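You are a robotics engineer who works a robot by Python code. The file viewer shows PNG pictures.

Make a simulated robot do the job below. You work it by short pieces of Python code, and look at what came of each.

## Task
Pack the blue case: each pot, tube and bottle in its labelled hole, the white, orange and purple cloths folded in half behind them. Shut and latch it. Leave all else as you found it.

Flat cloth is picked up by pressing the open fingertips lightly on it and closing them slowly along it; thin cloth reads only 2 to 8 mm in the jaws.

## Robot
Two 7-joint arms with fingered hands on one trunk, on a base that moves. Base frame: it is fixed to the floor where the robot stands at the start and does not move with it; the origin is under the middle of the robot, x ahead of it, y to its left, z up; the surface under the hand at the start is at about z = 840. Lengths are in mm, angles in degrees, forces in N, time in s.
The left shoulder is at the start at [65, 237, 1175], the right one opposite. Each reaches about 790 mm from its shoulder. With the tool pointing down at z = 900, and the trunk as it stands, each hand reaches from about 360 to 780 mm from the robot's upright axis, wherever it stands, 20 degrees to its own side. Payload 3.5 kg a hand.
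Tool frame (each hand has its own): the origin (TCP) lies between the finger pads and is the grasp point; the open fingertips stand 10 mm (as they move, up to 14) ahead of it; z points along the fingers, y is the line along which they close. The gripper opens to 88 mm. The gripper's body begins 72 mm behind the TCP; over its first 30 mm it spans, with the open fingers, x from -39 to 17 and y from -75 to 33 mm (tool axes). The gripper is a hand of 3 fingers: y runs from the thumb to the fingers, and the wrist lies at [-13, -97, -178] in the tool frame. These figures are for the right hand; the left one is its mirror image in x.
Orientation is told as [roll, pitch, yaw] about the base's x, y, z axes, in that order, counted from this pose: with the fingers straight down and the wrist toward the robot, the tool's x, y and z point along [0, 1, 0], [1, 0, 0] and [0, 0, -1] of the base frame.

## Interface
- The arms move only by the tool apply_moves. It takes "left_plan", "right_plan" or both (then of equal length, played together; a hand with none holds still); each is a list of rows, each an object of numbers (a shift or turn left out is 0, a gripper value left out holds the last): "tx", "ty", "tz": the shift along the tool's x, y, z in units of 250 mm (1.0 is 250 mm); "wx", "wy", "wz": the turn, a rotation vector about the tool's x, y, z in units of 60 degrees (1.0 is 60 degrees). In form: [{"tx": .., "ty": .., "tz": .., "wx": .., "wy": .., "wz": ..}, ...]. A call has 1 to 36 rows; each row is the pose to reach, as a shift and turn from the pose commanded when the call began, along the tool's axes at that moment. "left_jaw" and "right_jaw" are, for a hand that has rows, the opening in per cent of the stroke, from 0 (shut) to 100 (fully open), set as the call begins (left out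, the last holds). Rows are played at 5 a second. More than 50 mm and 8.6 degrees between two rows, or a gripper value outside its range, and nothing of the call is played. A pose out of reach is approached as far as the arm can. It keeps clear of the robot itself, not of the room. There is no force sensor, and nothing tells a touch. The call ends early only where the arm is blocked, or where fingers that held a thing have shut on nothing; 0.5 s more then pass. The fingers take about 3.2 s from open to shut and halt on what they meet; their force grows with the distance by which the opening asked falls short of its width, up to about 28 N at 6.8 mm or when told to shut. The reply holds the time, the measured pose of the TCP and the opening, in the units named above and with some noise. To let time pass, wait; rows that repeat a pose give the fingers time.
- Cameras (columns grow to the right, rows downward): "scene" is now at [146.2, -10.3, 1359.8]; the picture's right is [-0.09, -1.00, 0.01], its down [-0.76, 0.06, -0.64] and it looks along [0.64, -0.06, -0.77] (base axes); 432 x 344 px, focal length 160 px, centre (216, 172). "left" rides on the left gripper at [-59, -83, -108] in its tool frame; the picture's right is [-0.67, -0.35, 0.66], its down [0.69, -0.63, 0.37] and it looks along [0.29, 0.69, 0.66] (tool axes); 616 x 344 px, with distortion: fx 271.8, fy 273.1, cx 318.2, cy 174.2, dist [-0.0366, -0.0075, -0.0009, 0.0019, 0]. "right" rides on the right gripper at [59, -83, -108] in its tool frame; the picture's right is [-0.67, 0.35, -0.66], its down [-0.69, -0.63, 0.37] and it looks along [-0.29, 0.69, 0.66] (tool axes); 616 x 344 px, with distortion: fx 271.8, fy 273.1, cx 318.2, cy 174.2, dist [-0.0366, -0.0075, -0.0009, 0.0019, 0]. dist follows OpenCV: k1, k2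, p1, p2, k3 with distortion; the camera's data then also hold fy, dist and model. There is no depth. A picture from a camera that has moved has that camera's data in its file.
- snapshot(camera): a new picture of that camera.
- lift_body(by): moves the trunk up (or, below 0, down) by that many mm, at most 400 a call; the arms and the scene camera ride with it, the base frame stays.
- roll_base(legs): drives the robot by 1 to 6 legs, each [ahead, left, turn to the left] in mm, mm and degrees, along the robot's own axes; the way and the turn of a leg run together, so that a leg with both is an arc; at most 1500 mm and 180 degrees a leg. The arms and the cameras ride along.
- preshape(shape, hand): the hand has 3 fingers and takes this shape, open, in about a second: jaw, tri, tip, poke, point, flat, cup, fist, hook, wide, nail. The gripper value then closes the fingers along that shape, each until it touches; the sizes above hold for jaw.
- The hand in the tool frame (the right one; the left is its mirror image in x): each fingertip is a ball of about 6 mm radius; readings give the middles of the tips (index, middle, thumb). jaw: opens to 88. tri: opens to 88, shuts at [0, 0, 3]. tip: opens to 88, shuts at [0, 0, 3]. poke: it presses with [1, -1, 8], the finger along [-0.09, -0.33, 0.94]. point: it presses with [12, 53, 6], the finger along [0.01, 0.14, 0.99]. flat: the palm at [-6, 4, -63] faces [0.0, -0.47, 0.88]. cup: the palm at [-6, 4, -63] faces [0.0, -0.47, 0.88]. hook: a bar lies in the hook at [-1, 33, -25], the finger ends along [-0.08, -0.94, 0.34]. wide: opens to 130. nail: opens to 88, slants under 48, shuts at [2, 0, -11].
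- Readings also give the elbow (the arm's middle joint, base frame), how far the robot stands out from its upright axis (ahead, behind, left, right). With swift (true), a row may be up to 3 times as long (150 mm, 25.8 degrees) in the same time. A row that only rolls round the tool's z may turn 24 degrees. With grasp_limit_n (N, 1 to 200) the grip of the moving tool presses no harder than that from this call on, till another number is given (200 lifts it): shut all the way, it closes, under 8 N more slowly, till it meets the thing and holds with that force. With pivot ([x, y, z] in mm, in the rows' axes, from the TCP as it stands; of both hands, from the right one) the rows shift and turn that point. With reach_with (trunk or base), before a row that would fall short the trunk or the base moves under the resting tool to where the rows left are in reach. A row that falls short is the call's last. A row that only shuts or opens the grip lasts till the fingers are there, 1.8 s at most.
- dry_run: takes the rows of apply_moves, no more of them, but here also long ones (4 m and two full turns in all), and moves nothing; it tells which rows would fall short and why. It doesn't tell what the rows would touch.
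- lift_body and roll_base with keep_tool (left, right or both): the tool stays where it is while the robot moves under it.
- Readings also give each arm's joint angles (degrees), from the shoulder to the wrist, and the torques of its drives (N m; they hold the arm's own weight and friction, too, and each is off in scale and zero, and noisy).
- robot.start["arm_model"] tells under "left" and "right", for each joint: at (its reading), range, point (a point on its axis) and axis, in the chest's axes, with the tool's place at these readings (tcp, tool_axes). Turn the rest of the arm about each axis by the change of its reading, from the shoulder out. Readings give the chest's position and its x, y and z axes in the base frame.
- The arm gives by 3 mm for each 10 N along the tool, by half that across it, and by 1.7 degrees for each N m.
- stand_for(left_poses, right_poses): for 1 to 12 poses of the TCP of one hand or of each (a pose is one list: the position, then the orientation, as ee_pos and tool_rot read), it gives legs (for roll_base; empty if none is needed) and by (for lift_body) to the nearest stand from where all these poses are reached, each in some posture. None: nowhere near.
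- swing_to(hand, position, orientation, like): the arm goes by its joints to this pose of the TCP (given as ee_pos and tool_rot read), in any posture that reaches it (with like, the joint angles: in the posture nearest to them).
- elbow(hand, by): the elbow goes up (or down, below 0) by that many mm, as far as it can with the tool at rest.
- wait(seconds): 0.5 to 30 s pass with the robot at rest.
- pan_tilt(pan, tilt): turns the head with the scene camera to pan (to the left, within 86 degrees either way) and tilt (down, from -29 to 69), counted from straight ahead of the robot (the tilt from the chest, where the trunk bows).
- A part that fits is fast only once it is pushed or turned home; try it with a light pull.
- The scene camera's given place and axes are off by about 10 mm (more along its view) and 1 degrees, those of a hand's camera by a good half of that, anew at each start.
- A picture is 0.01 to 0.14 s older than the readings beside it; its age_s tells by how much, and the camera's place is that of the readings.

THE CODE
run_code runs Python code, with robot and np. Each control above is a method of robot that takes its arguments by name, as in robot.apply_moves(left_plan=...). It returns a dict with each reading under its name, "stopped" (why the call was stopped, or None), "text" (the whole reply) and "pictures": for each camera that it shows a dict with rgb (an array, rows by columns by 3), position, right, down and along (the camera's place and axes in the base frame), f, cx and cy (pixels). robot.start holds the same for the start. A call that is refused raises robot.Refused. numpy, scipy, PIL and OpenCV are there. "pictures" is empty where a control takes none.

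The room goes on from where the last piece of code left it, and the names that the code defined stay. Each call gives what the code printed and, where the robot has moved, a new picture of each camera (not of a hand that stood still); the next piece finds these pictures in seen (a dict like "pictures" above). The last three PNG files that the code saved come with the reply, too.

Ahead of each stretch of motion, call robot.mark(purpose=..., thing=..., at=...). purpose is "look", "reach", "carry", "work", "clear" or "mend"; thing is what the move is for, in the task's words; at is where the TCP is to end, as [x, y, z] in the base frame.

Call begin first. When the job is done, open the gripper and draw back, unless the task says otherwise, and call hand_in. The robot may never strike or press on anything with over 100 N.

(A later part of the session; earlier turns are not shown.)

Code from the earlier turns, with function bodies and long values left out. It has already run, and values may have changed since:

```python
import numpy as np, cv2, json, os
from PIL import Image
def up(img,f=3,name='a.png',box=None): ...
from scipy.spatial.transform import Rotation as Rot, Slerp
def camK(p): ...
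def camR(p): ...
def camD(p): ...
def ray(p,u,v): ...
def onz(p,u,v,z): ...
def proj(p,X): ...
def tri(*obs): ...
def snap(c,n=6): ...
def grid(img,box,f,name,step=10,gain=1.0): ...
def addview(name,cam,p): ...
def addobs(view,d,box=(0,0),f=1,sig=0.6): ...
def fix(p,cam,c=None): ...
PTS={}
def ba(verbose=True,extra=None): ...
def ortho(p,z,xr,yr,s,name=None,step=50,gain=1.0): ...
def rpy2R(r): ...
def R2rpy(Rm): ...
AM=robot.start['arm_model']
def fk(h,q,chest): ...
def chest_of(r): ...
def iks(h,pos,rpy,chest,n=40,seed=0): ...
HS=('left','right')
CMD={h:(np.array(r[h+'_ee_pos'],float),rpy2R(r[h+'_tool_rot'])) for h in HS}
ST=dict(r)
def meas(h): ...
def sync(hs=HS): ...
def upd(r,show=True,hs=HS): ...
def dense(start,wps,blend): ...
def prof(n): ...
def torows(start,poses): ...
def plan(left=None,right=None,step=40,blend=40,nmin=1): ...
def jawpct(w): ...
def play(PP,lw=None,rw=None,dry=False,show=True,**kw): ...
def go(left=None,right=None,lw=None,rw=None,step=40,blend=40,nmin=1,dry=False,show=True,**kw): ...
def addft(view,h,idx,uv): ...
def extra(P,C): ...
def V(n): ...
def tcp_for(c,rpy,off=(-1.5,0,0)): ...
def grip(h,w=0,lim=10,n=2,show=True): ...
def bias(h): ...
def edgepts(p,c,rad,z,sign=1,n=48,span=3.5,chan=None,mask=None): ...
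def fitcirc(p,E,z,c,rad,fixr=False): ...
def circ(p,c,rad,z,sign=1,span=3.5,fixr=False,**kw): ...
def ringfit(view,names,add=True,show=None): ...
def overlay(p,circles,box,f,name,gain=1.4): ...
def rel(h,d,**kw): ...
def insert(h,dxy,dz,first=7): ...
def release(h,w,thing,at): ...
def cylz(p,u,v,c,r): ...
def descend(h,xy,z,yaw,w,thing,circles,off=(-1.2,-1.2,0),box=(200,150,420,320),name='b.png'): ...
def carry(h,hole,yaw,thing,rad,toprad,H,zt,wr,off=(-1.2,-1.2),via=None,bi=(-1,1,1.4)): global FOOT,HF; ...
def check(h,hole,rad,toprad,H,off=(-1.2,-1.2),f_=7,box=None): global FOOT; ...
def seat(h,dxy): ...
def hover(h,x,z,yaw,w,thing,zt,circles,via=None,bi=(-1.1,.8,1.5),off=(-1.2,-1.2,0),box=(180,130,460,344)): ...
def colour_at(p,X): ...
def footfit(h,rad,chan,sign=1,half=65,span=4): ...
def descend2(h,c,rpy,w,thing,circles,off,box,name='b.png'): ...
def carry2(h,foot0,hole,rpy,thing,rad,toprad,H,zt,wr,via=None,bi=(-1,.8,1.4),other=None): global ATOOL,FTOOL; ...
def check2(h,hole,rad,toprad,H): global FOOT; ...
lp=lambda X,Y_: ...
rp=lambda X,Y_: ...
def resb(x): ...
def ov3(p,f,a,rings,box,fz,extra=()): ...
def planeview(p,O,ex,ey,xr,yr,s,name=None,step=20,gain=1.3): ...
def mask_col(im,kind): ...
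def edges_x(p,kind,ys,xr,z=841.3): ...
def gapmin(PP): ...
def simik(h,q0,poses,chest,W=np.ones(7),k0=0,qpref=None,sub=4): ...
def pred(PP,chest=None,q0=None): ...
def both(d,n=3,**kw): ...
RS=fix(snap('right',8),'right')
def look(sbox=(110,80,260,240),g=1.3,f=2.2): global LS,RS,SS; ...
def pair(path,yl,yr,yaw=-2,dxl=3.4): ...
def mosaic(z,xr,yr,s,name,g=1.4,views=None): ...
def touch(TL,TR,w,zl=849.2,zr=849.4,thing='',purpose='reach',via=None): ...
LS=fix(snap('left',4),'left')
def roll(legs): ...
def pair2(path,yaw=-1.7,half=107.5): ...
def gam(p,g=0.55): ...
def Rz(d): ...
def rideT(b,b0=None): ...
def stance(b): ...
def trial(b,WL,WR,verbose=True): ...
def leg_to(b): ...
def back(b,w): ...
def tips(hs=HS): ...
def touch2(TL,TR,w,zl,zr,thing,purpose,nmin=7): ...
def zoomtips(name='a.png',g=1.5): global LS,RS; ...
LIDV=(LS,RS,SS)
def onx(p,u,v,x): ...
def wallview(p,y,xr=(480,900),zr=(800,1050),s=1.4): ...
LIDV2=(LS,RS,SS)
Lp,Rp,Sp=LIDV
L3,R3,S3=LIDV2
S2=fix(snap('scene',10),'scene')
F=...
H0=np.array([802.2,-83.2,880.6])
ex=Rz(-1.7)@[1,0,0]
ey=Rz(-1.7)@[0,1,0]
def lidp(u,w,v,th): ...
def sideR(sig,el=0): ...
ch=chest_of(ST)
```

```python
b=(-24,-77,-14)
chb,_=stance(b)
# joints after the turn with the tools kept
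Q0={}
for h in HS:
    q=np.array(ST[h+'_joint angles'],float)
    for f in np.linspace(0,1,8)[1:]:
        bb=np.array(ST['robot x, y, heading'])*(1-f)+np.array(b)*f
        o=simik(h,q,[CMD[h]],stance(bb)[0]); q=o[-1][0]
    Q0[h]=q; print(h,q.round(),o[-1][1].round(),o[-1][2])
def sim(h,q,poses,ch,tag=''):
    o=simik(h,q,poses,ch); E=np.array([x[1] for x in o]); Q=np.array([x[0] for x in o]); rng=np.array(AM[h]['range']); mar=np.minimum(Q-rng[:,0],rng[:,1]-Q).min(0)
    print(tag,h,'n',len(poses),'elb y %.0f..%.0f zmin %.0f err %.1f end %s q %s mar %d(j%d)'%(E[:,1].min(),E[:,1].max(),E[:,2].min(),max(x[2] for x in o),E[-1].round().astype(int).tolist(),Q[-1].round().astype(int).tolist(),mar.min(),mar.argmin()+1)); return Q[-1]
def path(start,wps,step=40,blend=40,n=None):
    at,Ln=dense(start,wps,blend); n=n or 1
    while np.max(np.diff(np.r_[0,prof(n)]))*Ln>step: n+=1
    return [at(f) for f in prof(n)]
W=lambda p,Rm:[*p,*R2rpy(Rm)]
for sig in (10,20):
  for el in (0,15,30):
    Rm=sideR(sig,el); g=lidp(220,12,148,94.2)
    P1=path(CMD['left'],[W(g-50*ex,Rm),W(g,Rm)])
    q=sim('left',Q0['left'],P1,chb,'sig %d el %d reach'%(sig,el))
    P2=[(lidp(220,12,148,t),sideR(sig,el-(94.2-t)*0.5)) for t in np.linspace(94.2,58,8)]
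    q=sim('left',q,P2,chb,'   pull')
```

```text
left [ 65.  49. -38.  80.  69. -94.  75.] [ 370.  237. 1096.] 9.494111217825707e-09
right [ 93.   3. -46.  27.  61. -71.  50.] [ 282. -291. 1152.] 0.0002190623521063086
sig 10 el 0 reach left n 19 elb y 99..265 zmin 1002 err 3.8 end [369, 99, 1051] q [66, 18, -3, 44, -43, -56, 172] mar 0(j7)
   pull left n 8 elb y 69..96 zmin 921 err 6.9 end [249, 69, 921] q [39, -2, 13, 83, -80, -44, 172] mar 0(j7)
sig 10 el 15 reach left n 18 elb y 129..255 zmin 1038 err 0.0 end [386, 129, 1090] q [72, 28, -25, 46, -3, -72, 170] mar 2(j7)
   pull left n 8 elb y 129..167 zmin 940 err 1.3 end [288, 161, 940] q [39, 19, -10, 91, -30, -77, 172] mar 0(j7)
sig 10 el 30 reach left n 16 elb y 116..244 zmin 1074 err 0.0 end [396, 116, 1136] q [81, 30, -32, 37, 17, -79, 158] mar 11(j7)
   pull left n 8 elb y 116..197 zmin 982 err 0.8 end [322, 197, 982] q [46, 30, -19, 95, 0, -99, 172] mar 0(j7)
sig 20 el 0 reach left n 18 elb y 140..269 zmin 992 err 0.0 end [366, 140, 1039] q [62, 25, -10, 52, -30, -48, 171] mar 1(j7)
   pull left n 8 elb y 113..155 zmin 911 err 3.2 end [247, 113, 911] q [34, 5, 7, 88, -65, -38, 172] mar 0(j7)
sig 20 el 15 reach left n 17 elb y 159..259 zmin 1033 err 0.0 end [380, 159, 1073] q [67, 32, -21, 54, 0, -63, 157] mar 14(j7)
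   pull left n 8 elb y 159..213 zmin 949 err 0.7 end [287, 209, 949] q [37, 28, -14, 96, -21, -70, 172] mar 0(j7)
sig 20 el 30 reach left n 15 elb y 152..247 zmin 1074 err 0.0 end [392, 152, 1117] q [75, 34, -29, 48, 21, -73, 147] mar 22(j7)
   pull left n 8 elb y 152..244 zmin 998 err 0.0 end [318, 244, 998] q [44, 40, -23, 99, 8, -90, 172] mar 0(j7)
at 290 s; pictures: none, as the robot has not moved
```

```python
def spheres(h,w=0):
    s=1 if h=='left' else -1; o=w/2
    S=[(-5,6+o,3,6,'tip'),(9,6+o,3,6,'tip'),(0,-7-o,3,6,'tip'),(-5,17+o,-15,8,'f'),(9,17+o,-15,8,'f'),(-6,28+o*.6,-40,10,'f'),(11,28+o*.6,-40,10,'f'),(5,20,-70,18,'knuckle'),
       (0,-17-o,-13,8,'th'),(0,-27-o*.7,-33,10,'th'),(2,-30-o*.3,-55,14,'th'),(11,0,-90,28,'palm'),(11,-45,-92,28,'body'),(13,-60,-118,42,'flange'),(13,-97,-178,50,'wrist'),(-59,-83,-108,22,'cam'),(-30,-75,-112,15,'cam')]
    return np.array([[s*a,b_,c] for a,b_,c,_,_ in S],float),np.array([x[3] for x in S]),[x[4] for x in S]
LB=[((0,317),(0,66),(143,149)),((0,317),(0,66),(-154,-148)),((311,317),(0,66),(-154,149)),((0,6),(0,66),(-154,149)),((0,317),(60,66),(-154,149)),((317,338),(61,66),(-24,19)),((317,324),(8,16),(83,110)),((317,324),(8,16),(-114,-87))]
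def lidgap(h,pose,th,w=0,skip=('tip',)):
    C,rad,nm=spheres(h,w); P=pose[0]+C@pose[1].T-H0; t=np.radians(th); a=P@ex; z=P[:,2]
    Q=np.c_[-a*np.cos(t)+z*np.sin(t),a*np.sin(t)+z*np.cos(t),P@ey]; best=(1e9,'')
    for B in LB:
        lo=np.array([x[0] for x in B]);hi=np.array([x[1] for x in B]); d=np.linalg.norm(np.maximum(0,np.maximum(lo-Q,Q-hi)),axis=1)-rad
        for di,n in zip(d,nm):
            if n not in skip and di<best[0]: best=(di,n)
    return '%d%s'%(round(best[0]),best[1])
def handgap(pl,pr):
    A,ra,na=spheres('left');B,rb,nb=spheres('right'); A=pl[0]+A@pl[1].T;B=pr[0]+B@pr[1].T
    D=np.linalg.norm(A[:,None]-B[None],axis=2)-ra[:,None]-rb[None]; i,j=np.unravel_index(D.argmin(),D.shape); return '%d %s/%s'%(D.min(),na[i],nb[j])
def sideR2(sig,el=0):   # thumb outside
    Rm=np.array([[0,0,1],[0,-1,0],[1,0,0]],float).T
    return Rz(-sig-1.7)@Rot.from_euler('y',el,degrees=True).as_matrix()@Rm
b=(-22,-77,-12); chb,_=stance(b); Q0={}
for h in HS:
    q=np.array(ST[h+'_joint angles'],float)
    for f in np.linspace(0,1,8)[1:]:
        bb=np.array(ST['robot x, y, heading'])*(1-f)+np.array(b)*f; q=simik(h,q,[CMD[h]],stance(bb)[0])[-1][0]
    Q0[h]=q
tabR=(lidp(328,63.5,-2.5,60),rpy2R([0,-42,5]))
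for name,Rf,opts in (('in',sideR,[(20,25,10),(25,25,15),(25,20,5),(30,20,10)]),('out',sideR2,[(0,10,-10),(0,25,5),(-15,25,5),(10,25,5)])):
  for sig,e0,e1 in opts:
    for u in (190,250):
        Rm=Rf(sig,e0); g=lidp(u,12,146,94.2); P1=path(CMD['left'],[W(g-50*ex,Rm),W(g,Rm)])
        q=sim('left',Q0['left'],P1,chb,'%s u%d sig %d el %d>%d'%(name,u,sig,e0,e1))
        ts=np.linspace(94.2,60,6); P2=[(lidp(u,12,146,t),Rf(sig,e)) for t,e in zip(ts,np.linspace(e0,e1,6))]
        q=sim('left',q,P2,chb,'      pull'); print('      lid',[lidgap('left',p,t) for p,t in zip(P2,ts)],'hands',handgap(P2[-1],tabR))
```

```text
in u190 sig 20 el 25>10 left n 16 elb y 152..248 zmin 1048 err 0.0 end [381, 152, 1091] q [72, 30, -27, 48, 10, -66, 152] mar 18(j7)
      pull left n 6 elb y 152..225 zmin 988 err 0.0 end [314, 225, 988] q [45, 34, -23, 90, -2, -80, 171] mar 1(j7)
      lid ['2th', '2th', '2th', '2th', '1th', '1th'] hands 76 cam/cam
in u250 sig 20 el 25>10 left n 16 elb y 149..247 zmin 1078 err 0.0 end [389, 149, 1126] q [78, 32, -28, 46, 17, -70, 148] mar 21(j7)
      pull left n 6 elb y 149..238 zmin 999 err 0.0 end [318, 238, 999] q [46, 37, -22, 101, 8, -92, 169] mar 2(j7)
      lid ['2th', '2th', '2th', '2th', '1th', '1th'] hands 30 cam/cam
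in u190 sig 25 el 25>15 left n 15 elb y 165..250 zmin 1046 err 0.0 end [378, 165, 1085] q [70, 32, -26, 50, 13, -62, 145] mar 25(j7)
      pull left n 6 elb y 165..233 zmin 990 err 0.0 end [313, 233, 990] q [45, 35, -20, 92, 6, -77, 160] mar 11(j7)
      lid ['2th', '1th', '1th', '0th', '0th', '-1th'] hands 75 cam/cam
in u250 sig 25 el 25>15 left n 15 elb y 162..248 zmin 1077 err 0.0 end [387, 162, 1120] q [76, 34, -26, 49, 19, -66, 142] mar 27(j7)
      pull left n 6 elb y 162..246 zmin 1003 err 0.0 end [317, 246, 1003] q [46, 38, -18, 102, 16, -90, 160] mar 11(j7)
      lid ['2th', '1th', '1th', '0th', '0th', '-1th'] hands 33 cam/cam
in u190 sig 25 el 20>5 left n 16 elb y 166..254 zmin 1032 err 0.0 end [373, 166, 1071] q [67, 31, -23, 52, 6, -58, 149] mar 22(j7)
      pull left n 6 elb y 166..226 zmin 970 err 0.0 end [298, 226, 970] q [41, 32, -18, 90, -9, -67, 167] mar 5(j7)
      lid ['2th', '2th', '1th', '1th', '0th', '0th'] hands 86 cam/cam
in u250 sig 25 el 20>5 left n 16 elb y 166..253 zmin 1063 err 0.0 end [383, 166, 1105] q [73, 33, -24, 52, 13, -62, 145] mar 25(j7)
      pull left n 6 elb y 166..242 zmin 982 err 0.0 end [302, 242, 982] q [42, 36, -17, 102, 1, -79, 165] mar 7(j7)
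      lid ['2th', '2th', '1th', '1th', '0th', '0th'] hands 45 cam/cam
in u190 sig 30 el 20>10 left n 15 elb y 177..256 zmin 1032 err 0.0 end [370, 177, 1067] q [65, 32, -21, 53, 9, -52, 141] mar 30(j7)
      pull left n 6 elb y 177..233 zmin 972 err 0.0 end [297, 233, 972] q [41, 33, -15, 92, 0, -64, 154] mar 17(j7)
      lid ['1th', '1th', '0th', '0th', '-1th', '-1th'] hands 86 cam/cam
in u250 sig 30 el 20>10 left n 15 elb y 176..254 zmin 1063 err 0.0 end [381, 176, 1101] q [71, 35, -22, 53, 17, -57, 138] mar 31(j7)
      pull left n 6 elb y 176..249 zmin 985 err 0.0 end [302, 249, 985] q [42, 37, -14, 103, 10, -77, 155] mar 17(j7)
      lid ['1th', '1th', '0th', '0th', '-1th', '-1th'] hands 47 cam/cam
out u190 sig 0 el 10>-10 left n 19 elb y 218..296 zmin 1097 err 0.0 end [383, 218, 1169] q [86, 50, -91, 38, 20, 27, -15] mar 36(j4)
      pull left n 6 elb y 218..314 zmin 1033 err 0.0 end [296, 314, 1033] q [42, 54, -31, 82, 23, 8, -60] mar 36(j4)
      lid ['6th', '6th', '6th', '6f', '6f', '6f'] hands 165 f/tip
out u250 sig 0 el 10>-10 left n 19 elb y 199..296 zmin 1098 err 0.0 end [384, 199, 1228] q [101, 49, -123, 38, 47, 33, -19] mar 24(j3)
      pull left n 6 elb y 199..354 zmin 1147 err 0.0 end [303, 354, 1147] q [60, 75, -63, 96, 100, 25, -123] mar 24(j3)
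      lid ['6th', '6th', '6th', '6f', '6f', '6f'] hands 117 palm/cam
out u190 sig 0 el 25>5 left n 18 elb y 174..283 zmin 1097 err 0.0 end [391, 174, 1154] q [81, 39, -36, 21, 124, -49, -121] mar 19(j4)
      pull left n 6 elb y 174..325 zmin 1066 err 0.1 end [305, 325, 1066] q [47, 59, -33, 86, 76, -11, -89] mar 19(j4)
      lid ['6f', '6f', '6f', '6f', '6f', '6f'] hands 149 palm/cam
out u250 sig 0 el 25>5 left n 18 elb y 145..276 zmin 1098 err 4.6 end [393, 145, 1205] q [92, 36, -30, 8, 119, -56, -121] mar 5(j4)
      pull left n 6 elb y -135..310 zmin 1080 err 1156.4 end [267, 310, 1321] q [-66, 147, -147, 2, -164, -164, -172] mar 0(j1)
      lid ['6f', '6f', '6f', '6f', '6f', '6f'] hands 101 palm/cam
out u190 sig -15 el 25>5 left n 16 elb y 214..273 zmin 1098 err 0.0 end [384, 214, 1159] q [81, 48, -62, 44, 95, -24, -75] mar 42(j4)
      pull left n 6 elb y 214..313 zmin 1062 err 0.0 end [313, 313, 1062] q [48, 57, -37, 92, 8, -30, -12] mar 42(j4)
      lid ['3th', '3th', '3th', '3th', '2th', '2th'] hands 137 flange/cam
out u250 sig -15 el 25>5 left n 16 elb y 201..266 zmin 1099 err 0.0 end [388, 201, 1175] q [84, 46, -50, 40, 91, -35, -75] mar 38(j4)
      pull left n 6 elb y 201..337 zmin 1099 err 0.0 end [308, 337, 1099] q [51, 65, -38, 103, 17, -38, -9] mar 38(j4)
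      lid ['3th', '3th', '3th', '3th', '2th', '2th'] hands 87 palm/cam
out u190 sig 10 el 25>5 left n 19 elb y 148..287 zmin 1097 err 18.7 end [392, 167, 1167] q [84, 38, -27, 11, 130, -65, -132] mar 0(j4)
      pull left n 6 elb y -135..310 zmin 1080 err 1172.0 end [267, 310, 1321] q [-66, 147, -147, 2, -164, 43, -172] mar 0(j1)
      lid ['4f', '4f', '4f', '4f', '3f', '3f'] hands 158 palm/cam
out u250 sig 10 el 25>5 left n 19 elb y 53..418 zmin 1098 err 770.4 end [117, 418, 1100] q [170, 147, -147, 2, -164, -150, 80] mar 0(j1)
      pull left n 6 elb y -135..310 zmin 1079 err 1303.1 end [267, 310, 1321] q [-66, 147, -147, 2, -164, -164, -172] mar 0(j1)
      lid ['4f', '4f', '4f', '4f', '3f', '3f'] hands 113 palm/cam
at 290 s; pictures: none, as the robot has not moved
```

```python
robot.mark(purpose='reach',thing='lid of the blue case',at=[833.,63.,1089.])
r=robot.roll_base(legs=[leg_to(b)],keep_tool='both'); upd(r,False); sync(); upd(r)
SIG=22; UG,WG,VG=210,14,146
Rm=sideR(SIG,25); g=lidp(UG,WG,VG,94.2)
pre=lidp(373,63.5,-2.5,60); RT=[0,-42,5]
PP=plan([W(g-75*ex+[0,4,-6],sideR(SIG,32)),W(g-32*ex,Rm)],[[650,-150,1130,0,-30,2],[*pre,*RT]],step=40,blend=40)
pred(PP); print([lidgap('left',p,94.2,30,()) for p in PP['left']]); print([lidgap('right',p,94.2,30,()) for p in PP['right']]); print([handgap(a,b_) for a,b_ in zip(PP['left'],PP['right'])]); play(PP,dry=True)
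print('sweep vs right',[lidgap('right',PP['right'][-1],t,34,()) for t in (94,80,70,60,55)])
```

```text
t 293.2 stopped None [] base [-24.8, -80.3, -12.4] chest [-14.6, -79.3, 1168.6] out [740.0, 260.0, 460.0, 310.0]
  left [677.5, 26.8, 986.2] [0.2, -1.9, -1.8] w 23.8 elb [366.0, 231.0, 1095.0] q [66, 46, -38, 78, 68, -94, 73] err [0. 0. 0.]
  right [659.9, -189.1, 985.5] [-0.2, -1.9, -1.8] w 26.2 elb [290.0, -314.0, 1138.0] q [88, 7, -44, 37, 60, -76, 55] err [0. 0. 0.]
 pred left elbow ymax 248 ymin 187 zmin 1059 end [ 374.  187. 1077.] [ 67.  35. -27.  64.  18. -76. 152.] maxerr 0.0
 pred right elbow ymax -307 ymin -362 zmin 1132 end [ 295. -307. 1200.] [100.  10. -46.  59.  35. -68.  73.] maxerr 0.0
['94f', '90f', '87f', '82f', '77f', '73f', '69f', '66f', '61tip', '56tip', '52tip', '48tip', '38tip', '18tip', '10tip']
['110f', '115f', '123f', '130f', '136f', '143f', '147f', '145f', '142f', '140f', '138tip', '136tip', '137tip', '138tip', '139tip']
['54 cam/cam', '57 cam/cam', '63 cam/cam', '70 cam/cam', '79 cam/cam', '88 cam/cam', '96 wrist/cam', '90 wrist/cam', '83 wrist/cam', '74 wrist/cam', '66 wrist/cam', '60 wrist/cam', '60 wrist/cam', '73 wrist/cam', '80 cam/tip']
['every row is in reach']
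sweep vs right ['137tip', '73tip', '49tip', '28tip', '17tip']
at 293 s; pictures: scene
```

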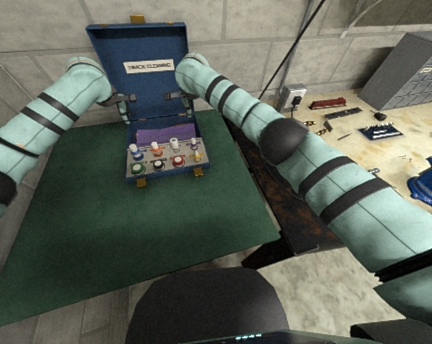

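```python
robot.mark(purpose='reach',thing='lid of the blue case',at=[float(x) for x in PP['left'][-1][0]])
play(PP,lw=30,rw=30); tips()
look(sbox=(70,0,250,160),g=1.4)
def drawlid(p,th,name,box=None,f=2.5,g=1.4):
    im=cv2.resize(np.clip(p['rgb']*g,0,255).astype(np.uint8),None,fx=f,fy=f,interpolation=cv2.INTER_CUBIC)
    for B in LB:
        for k in range(3):
            o=[i for i in range(3) if i!=k]
            for a in B[o[0]]:
                for c in B[o[1]]:
                    Q=np.zeros((25,3)); Q[:,k]=np.linspace(*B[k],25); Q[:,o[0]]=a; Q[:,o[1]]=c
                    P=np.array([lidp(*q,th) for q in Q]); d=P-np.array(p['position']); ok=d@np.array(p['along'])>0.45*np.linalg.norm(d,axis=1)
                    if ok.sum()<2: continue
                    uv=np.array(proj(p,P[ok])); uv=uv if uv.shape[-1]==2 else uv.T
                    cv2.polylines(im,[((uv+.5)*f-.5).round().astype(np.int32)],False,(255,60,60),1)
    if box: im=im[int(box[1]*f):int(box[3]*f),int(box[0]*f):int(box[2]*f)]
    Image.fromarray(im).save(name)
drawlid(LS,94.2,'c.png')
```

```text
t 297.2 stopped None ["left joints allow a turn about the tool's z of: [80.0, -70.0]", "right joints allow a turn about the tool's z of: [40.0, -70.0]"] base [-24.8, -80.2, -12.4] chest [-14.4, -79.4, 1168.3] out [800.0, 260.0, 420.0, 310.0]
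  left [804.1, 61.7, 1088.6] [-64.9, -0.1, 66.1] w 27.8 elb [372.0, 184.0, 1077.0] q [66, 35, -25, 64, 17, -76, 151] err [ 0.2 -1.1 -0.4]
  right [669.9, -83.8, 1235.3] [0.1, -42.0, 5.1] w 28.8 elb [293.0, -308.0, 1198.0] q [99, 10, -44, 59, 34, -68, 72] err [-0.8 -2.  -0.1]
 tips left [[-4.7, 21.9, 3.6], [9.5, 21.2, 4.3], [0.3, -20.6, 3.0]] [[817.8, 79.6, 1091.4], [812.6, 81.2, 1078.2], [798.1, 41.8, 1087.0]] tq [15.42, 5.49, 4.59, 3.3]
 tips right [[5.5, 21.3, 3.3], [-8.1, 21.0, 4.0], [0.0, -22.3, 2.2]] [[687.4, -76.7, 1247.1], [688.8, -90.2, 1246.4], [654.9, -85.1, 1218.7]] tq [15.37, 4.12, 4.3, 1.44]
at 297 s; pictures: scene, right, left, a.png, b.png, c.png
```

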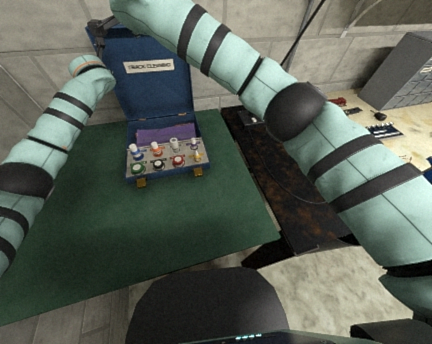

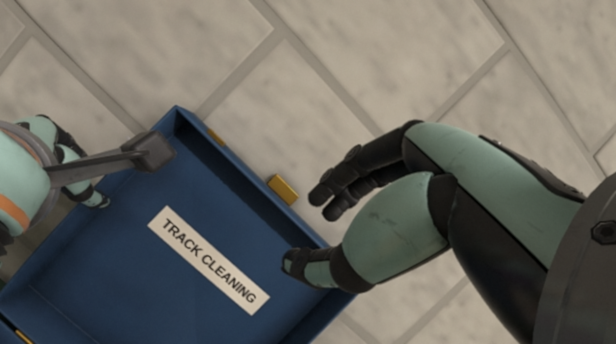

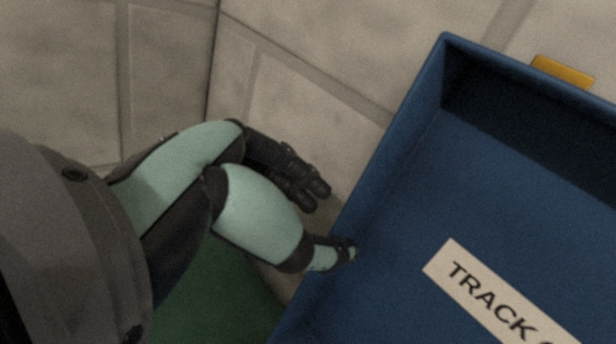

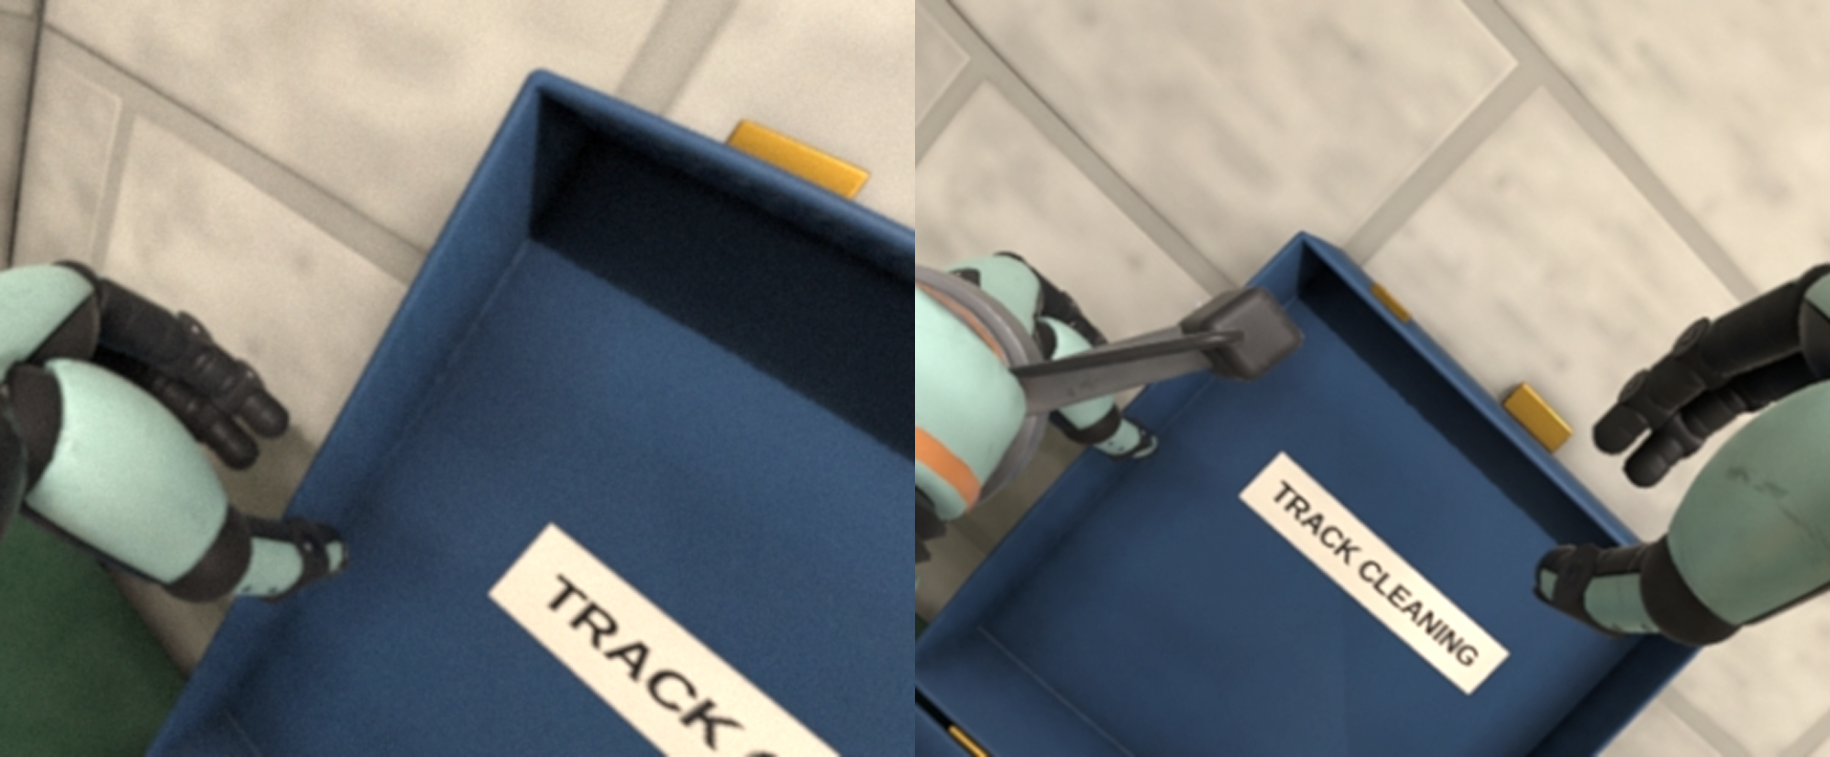

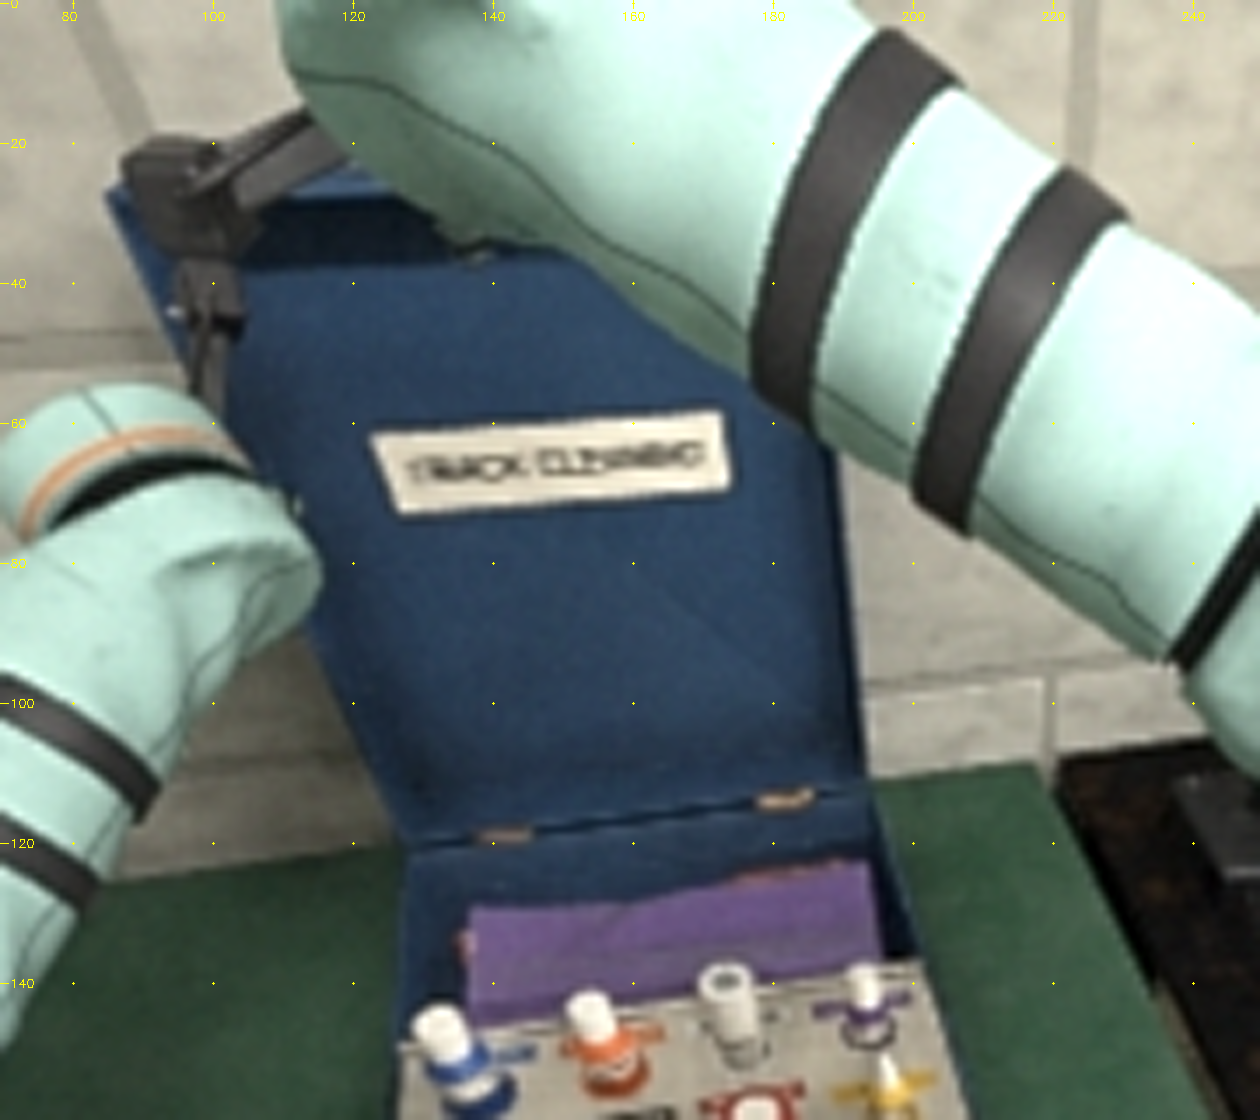

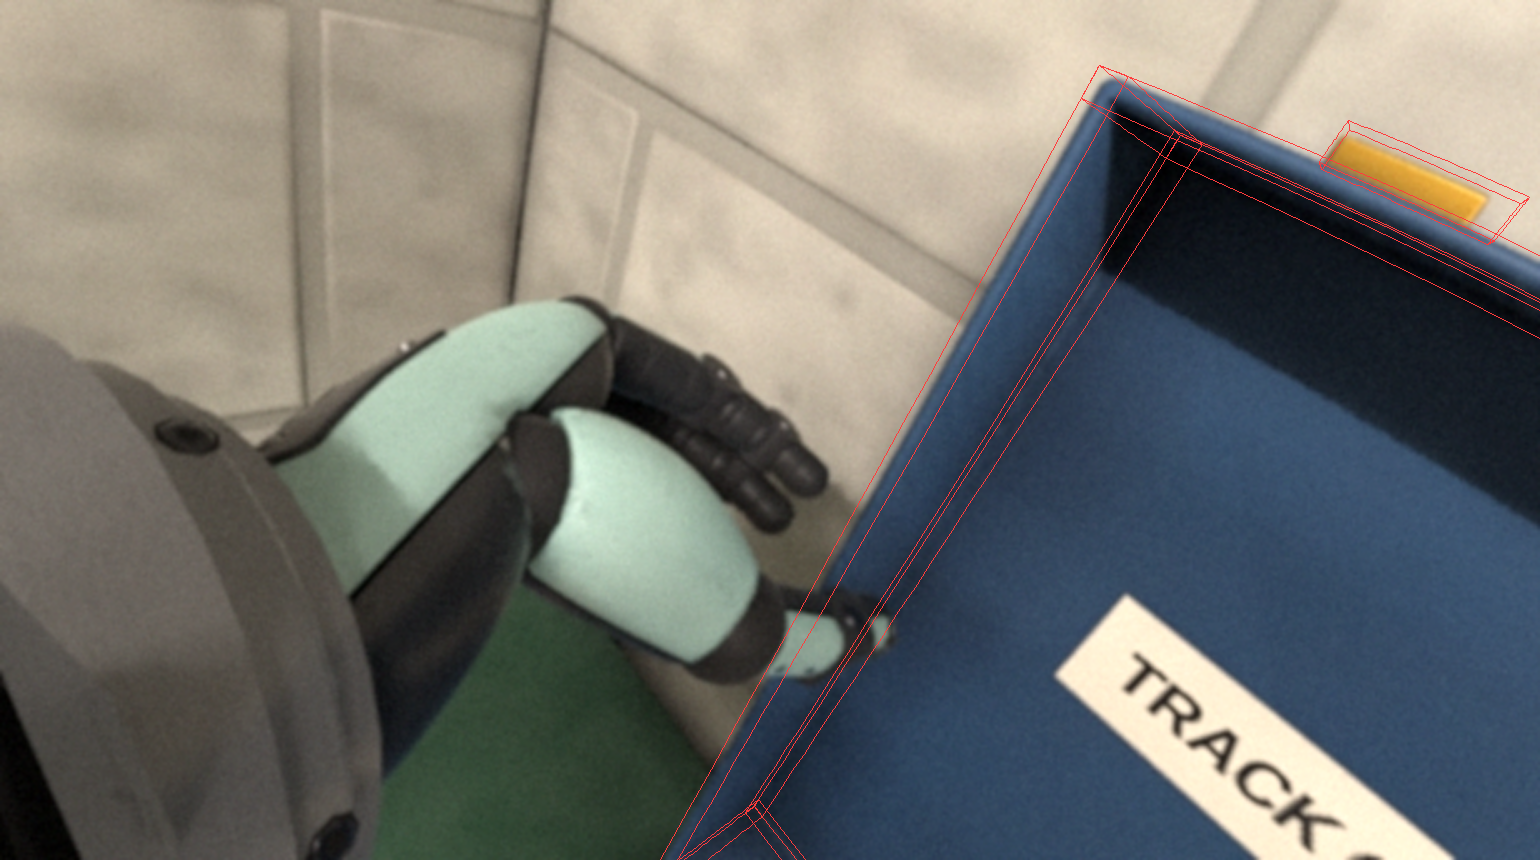

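```python
UG,WG,VG=210,14,146.5
g=lidp(UG,WG,VG,94.2); PP=plan([W(g,sideR(SIG,25))],None,step=14); pred(PP)
robot.mark(purpose='reach',thing='lid of the blue case',at=[float(x) for x in g])
play(PP,show=False); play({'left':[CMD['left']]},lw=0,grasp_limit_n=14); tips(('left',))
look(sbox=(70,0,250,160),g=1.4); drawlid(LS,94.2,'c.png',box=(150,0,616,344),f=2.5)
```

```text
pred left elbow ymax 180 ymin 159 zmin 1078 end [ 385.  159. 1102.] [ 73.  32. -29.  48.  15. -66. 149.] maxerr 0.0
t 300.3 stopped None ["left joints allow a turn about the tool's z of: [70.0, -30.0]"] base [-24.8, -80.2, -12.4] chest [-13.6, -78.6, 1168.3] out [830.0, 260.0, 390.0, 310.0]
  left [836.9, 62.0, 1089.0] [-64.9, -0.2, 66.2] w 6.2 elb [383.0, 157.0, 1104.0] q [73, 32, -28, 48, 14, -65, 148] err [ 1.  -0.4 -0. ]
 tips left [[-4.7, 11.0, 2.8], [8.4, 9.1, 3.7], [-0.8, -3.2, 1.3]] [[845.5, 70.2, 1092.1], [840.4, 70.4, 1079.9], [837.0, 58.5, 1089.2]] tq [16.98, 2.79, 2.79, 4.11]
at 300 s; pictures: scene, left, a.png, b.png, c.png
```

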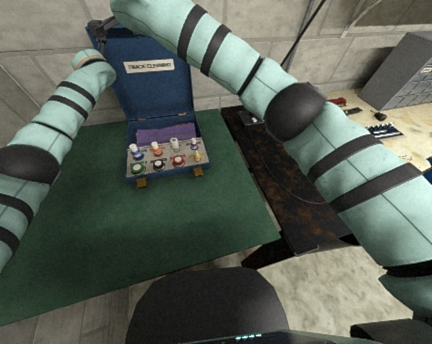

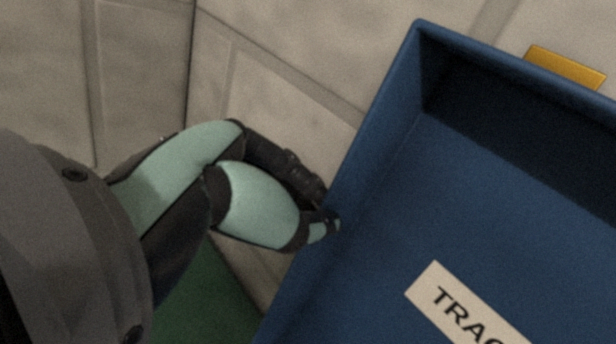

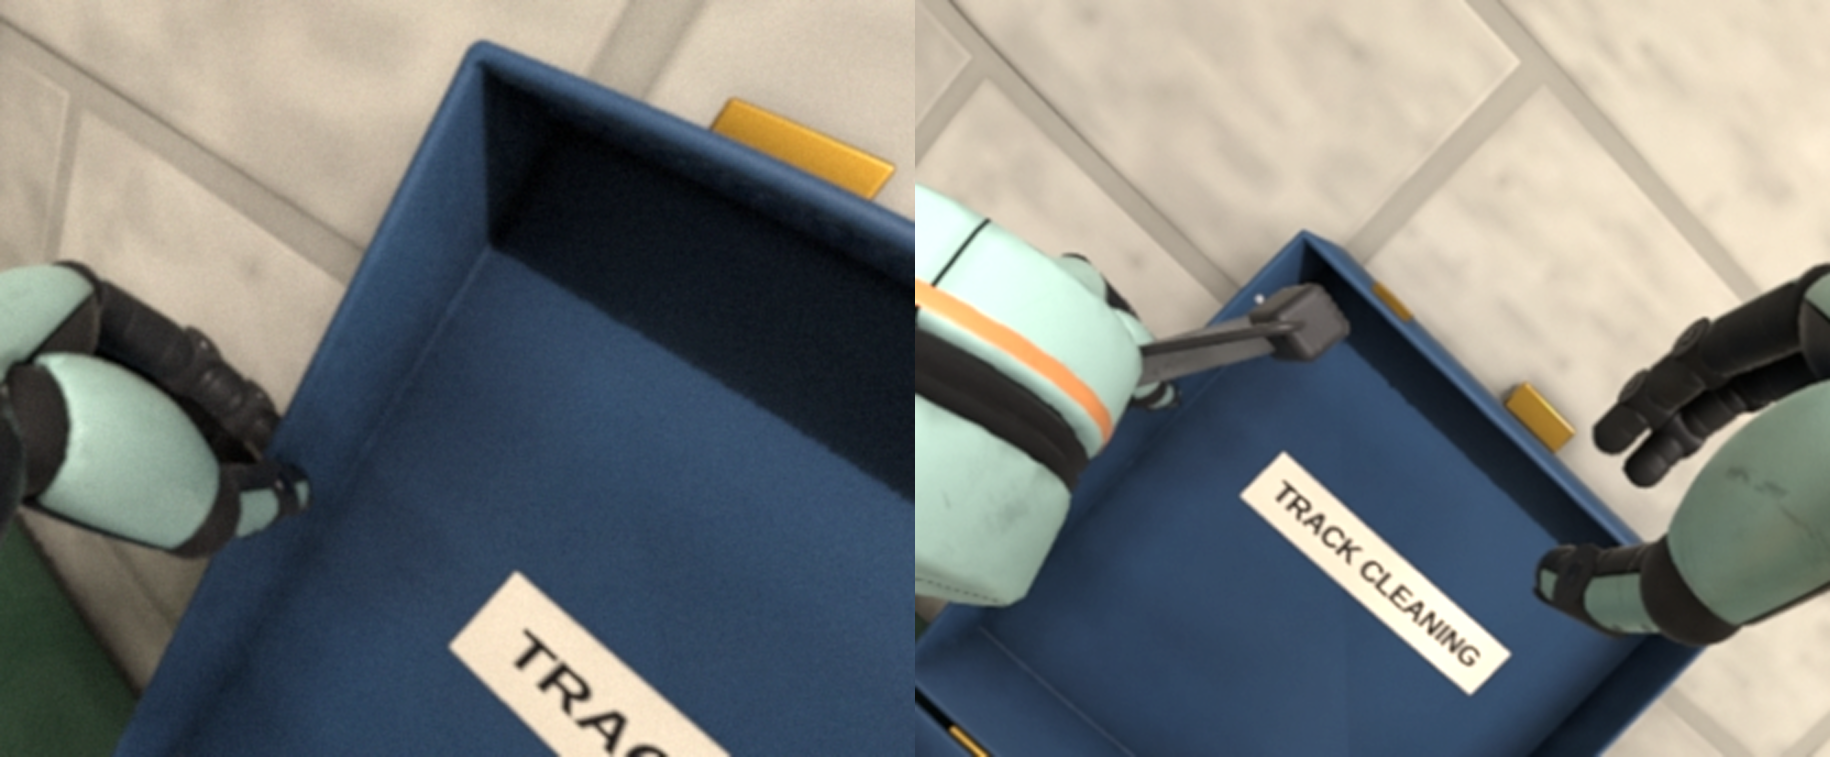

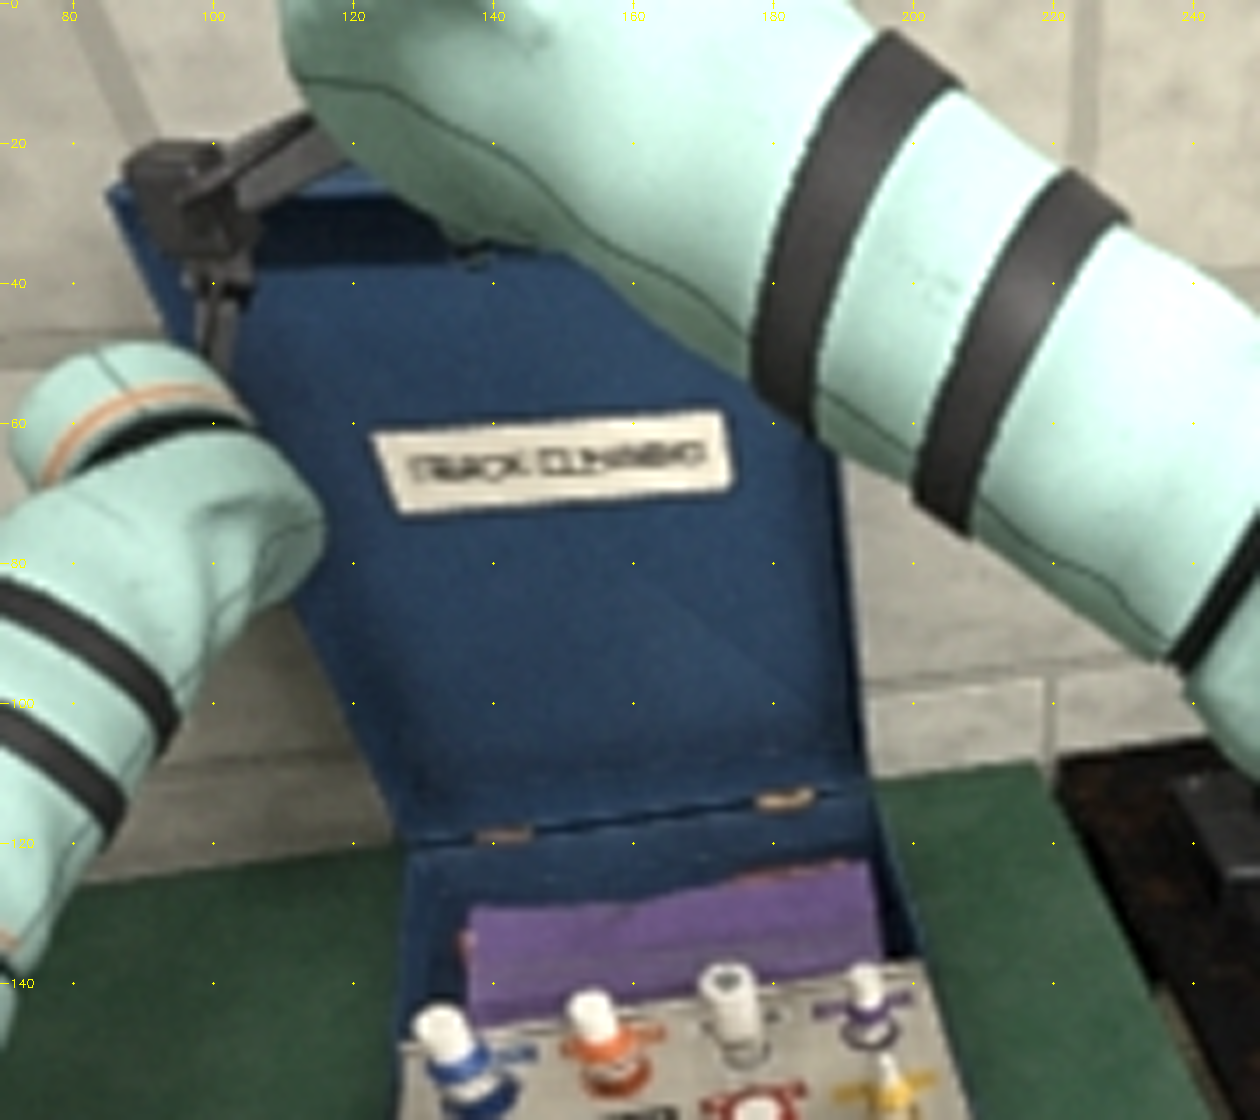

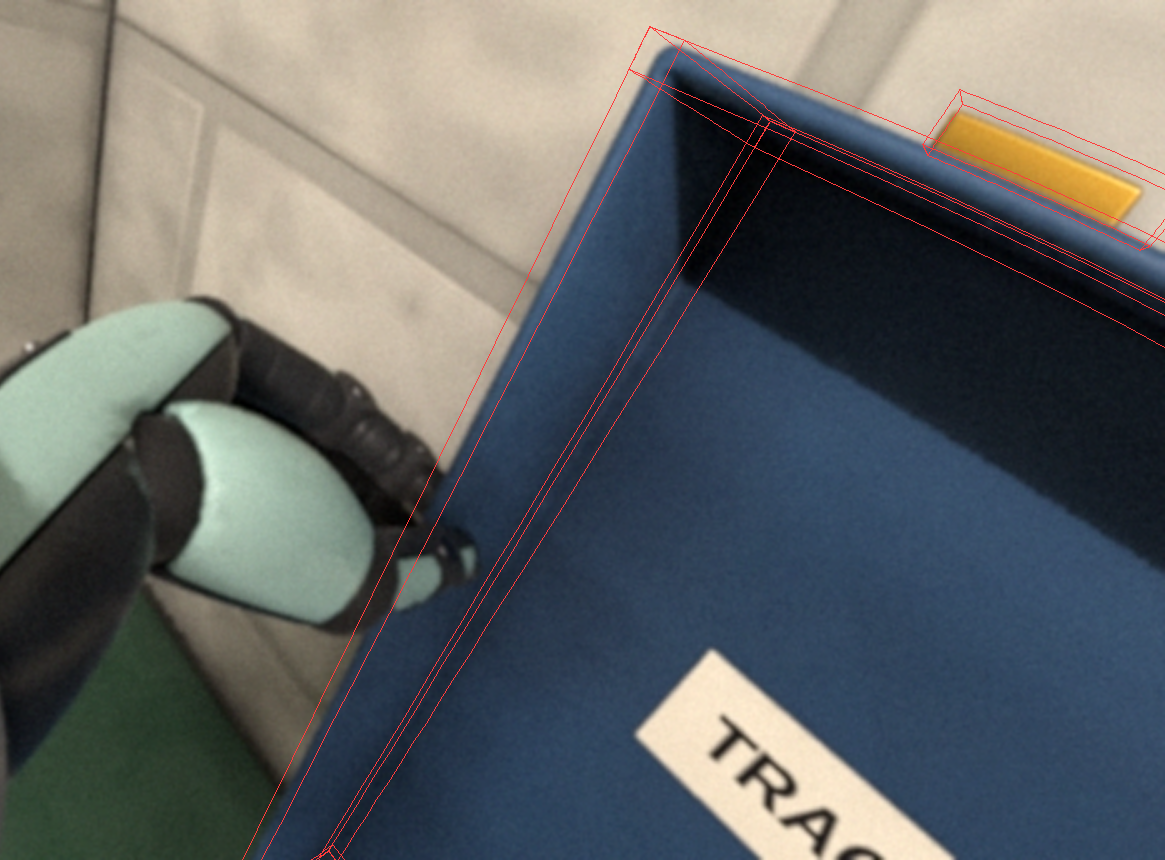

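```python
fs=prof(12); ts=94.2-(94.2-60)*fs
PP={'left':[(lidp(UG,WG,VG,t),sideR(SIG,25-9*f)) for t,f in zip(ts,fs)]}
pred(PP); print([handgap(p,CMD['right']) for p in PP['left']]); play(PP,dry=True)
robot.mark(purpose='work',thing='lid of the blue case',at=[float(x) for x in PP['left'][-1][0]])
play(PP); tips(('left',))
look(sbox=(70,0,250,200),g=1.4); drawlid(RS,60,'c.png',box=(60,60,460,344),f=4)
```

```text
pred left elbow ymax 232 ymin 164 zmin 997 end [322. 232. 997.] [ 47.  36. -21.  95.  10. -87. 163.] maxerr 0.0
['89 cam/tip', '85 cam/tip', '82 cam/tip', '80 cam/tip', '80 wrist/cam', '79 wrist/cam', '81 wrist/cam', '84 wrist/cam', '89 wrist/cam', '95 wrist/cam', '94 cam/cam', '94 cam/cam']
['every row is in reach']
t 303.1 stopped None ["left joints allow a turn about the tool's z of: [120.0, -150.0]"] base [-24.8, -80.2, -12.4] chest [-13.3, -77.3, 1168.0] out [710.0, 260.0, 410.0, 300.0]
  left [714.2, 66.9, 1067.6] [-73.8, 0.0, 66.3] w 4.0 elb [307.0, 195.0, 970.0] q [44, 26, -10, 95, 3, -82, 150] err [ 0.5  0.9 -1.9]
 tips left [[-5.6, 10.4, 3.3], [9.1, 9.8, 4.6], [1.2, -3.8, 0.0]] [[722.7, 74.5, 1072.1], [719.9, 75.1, 1057.6], [712.4, 63.6, 1066.4]] tq [16.64, 2.36, 1.79, 5.92]
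at 303 s; pictures: scene, left, a.png, b.png, c.png
```

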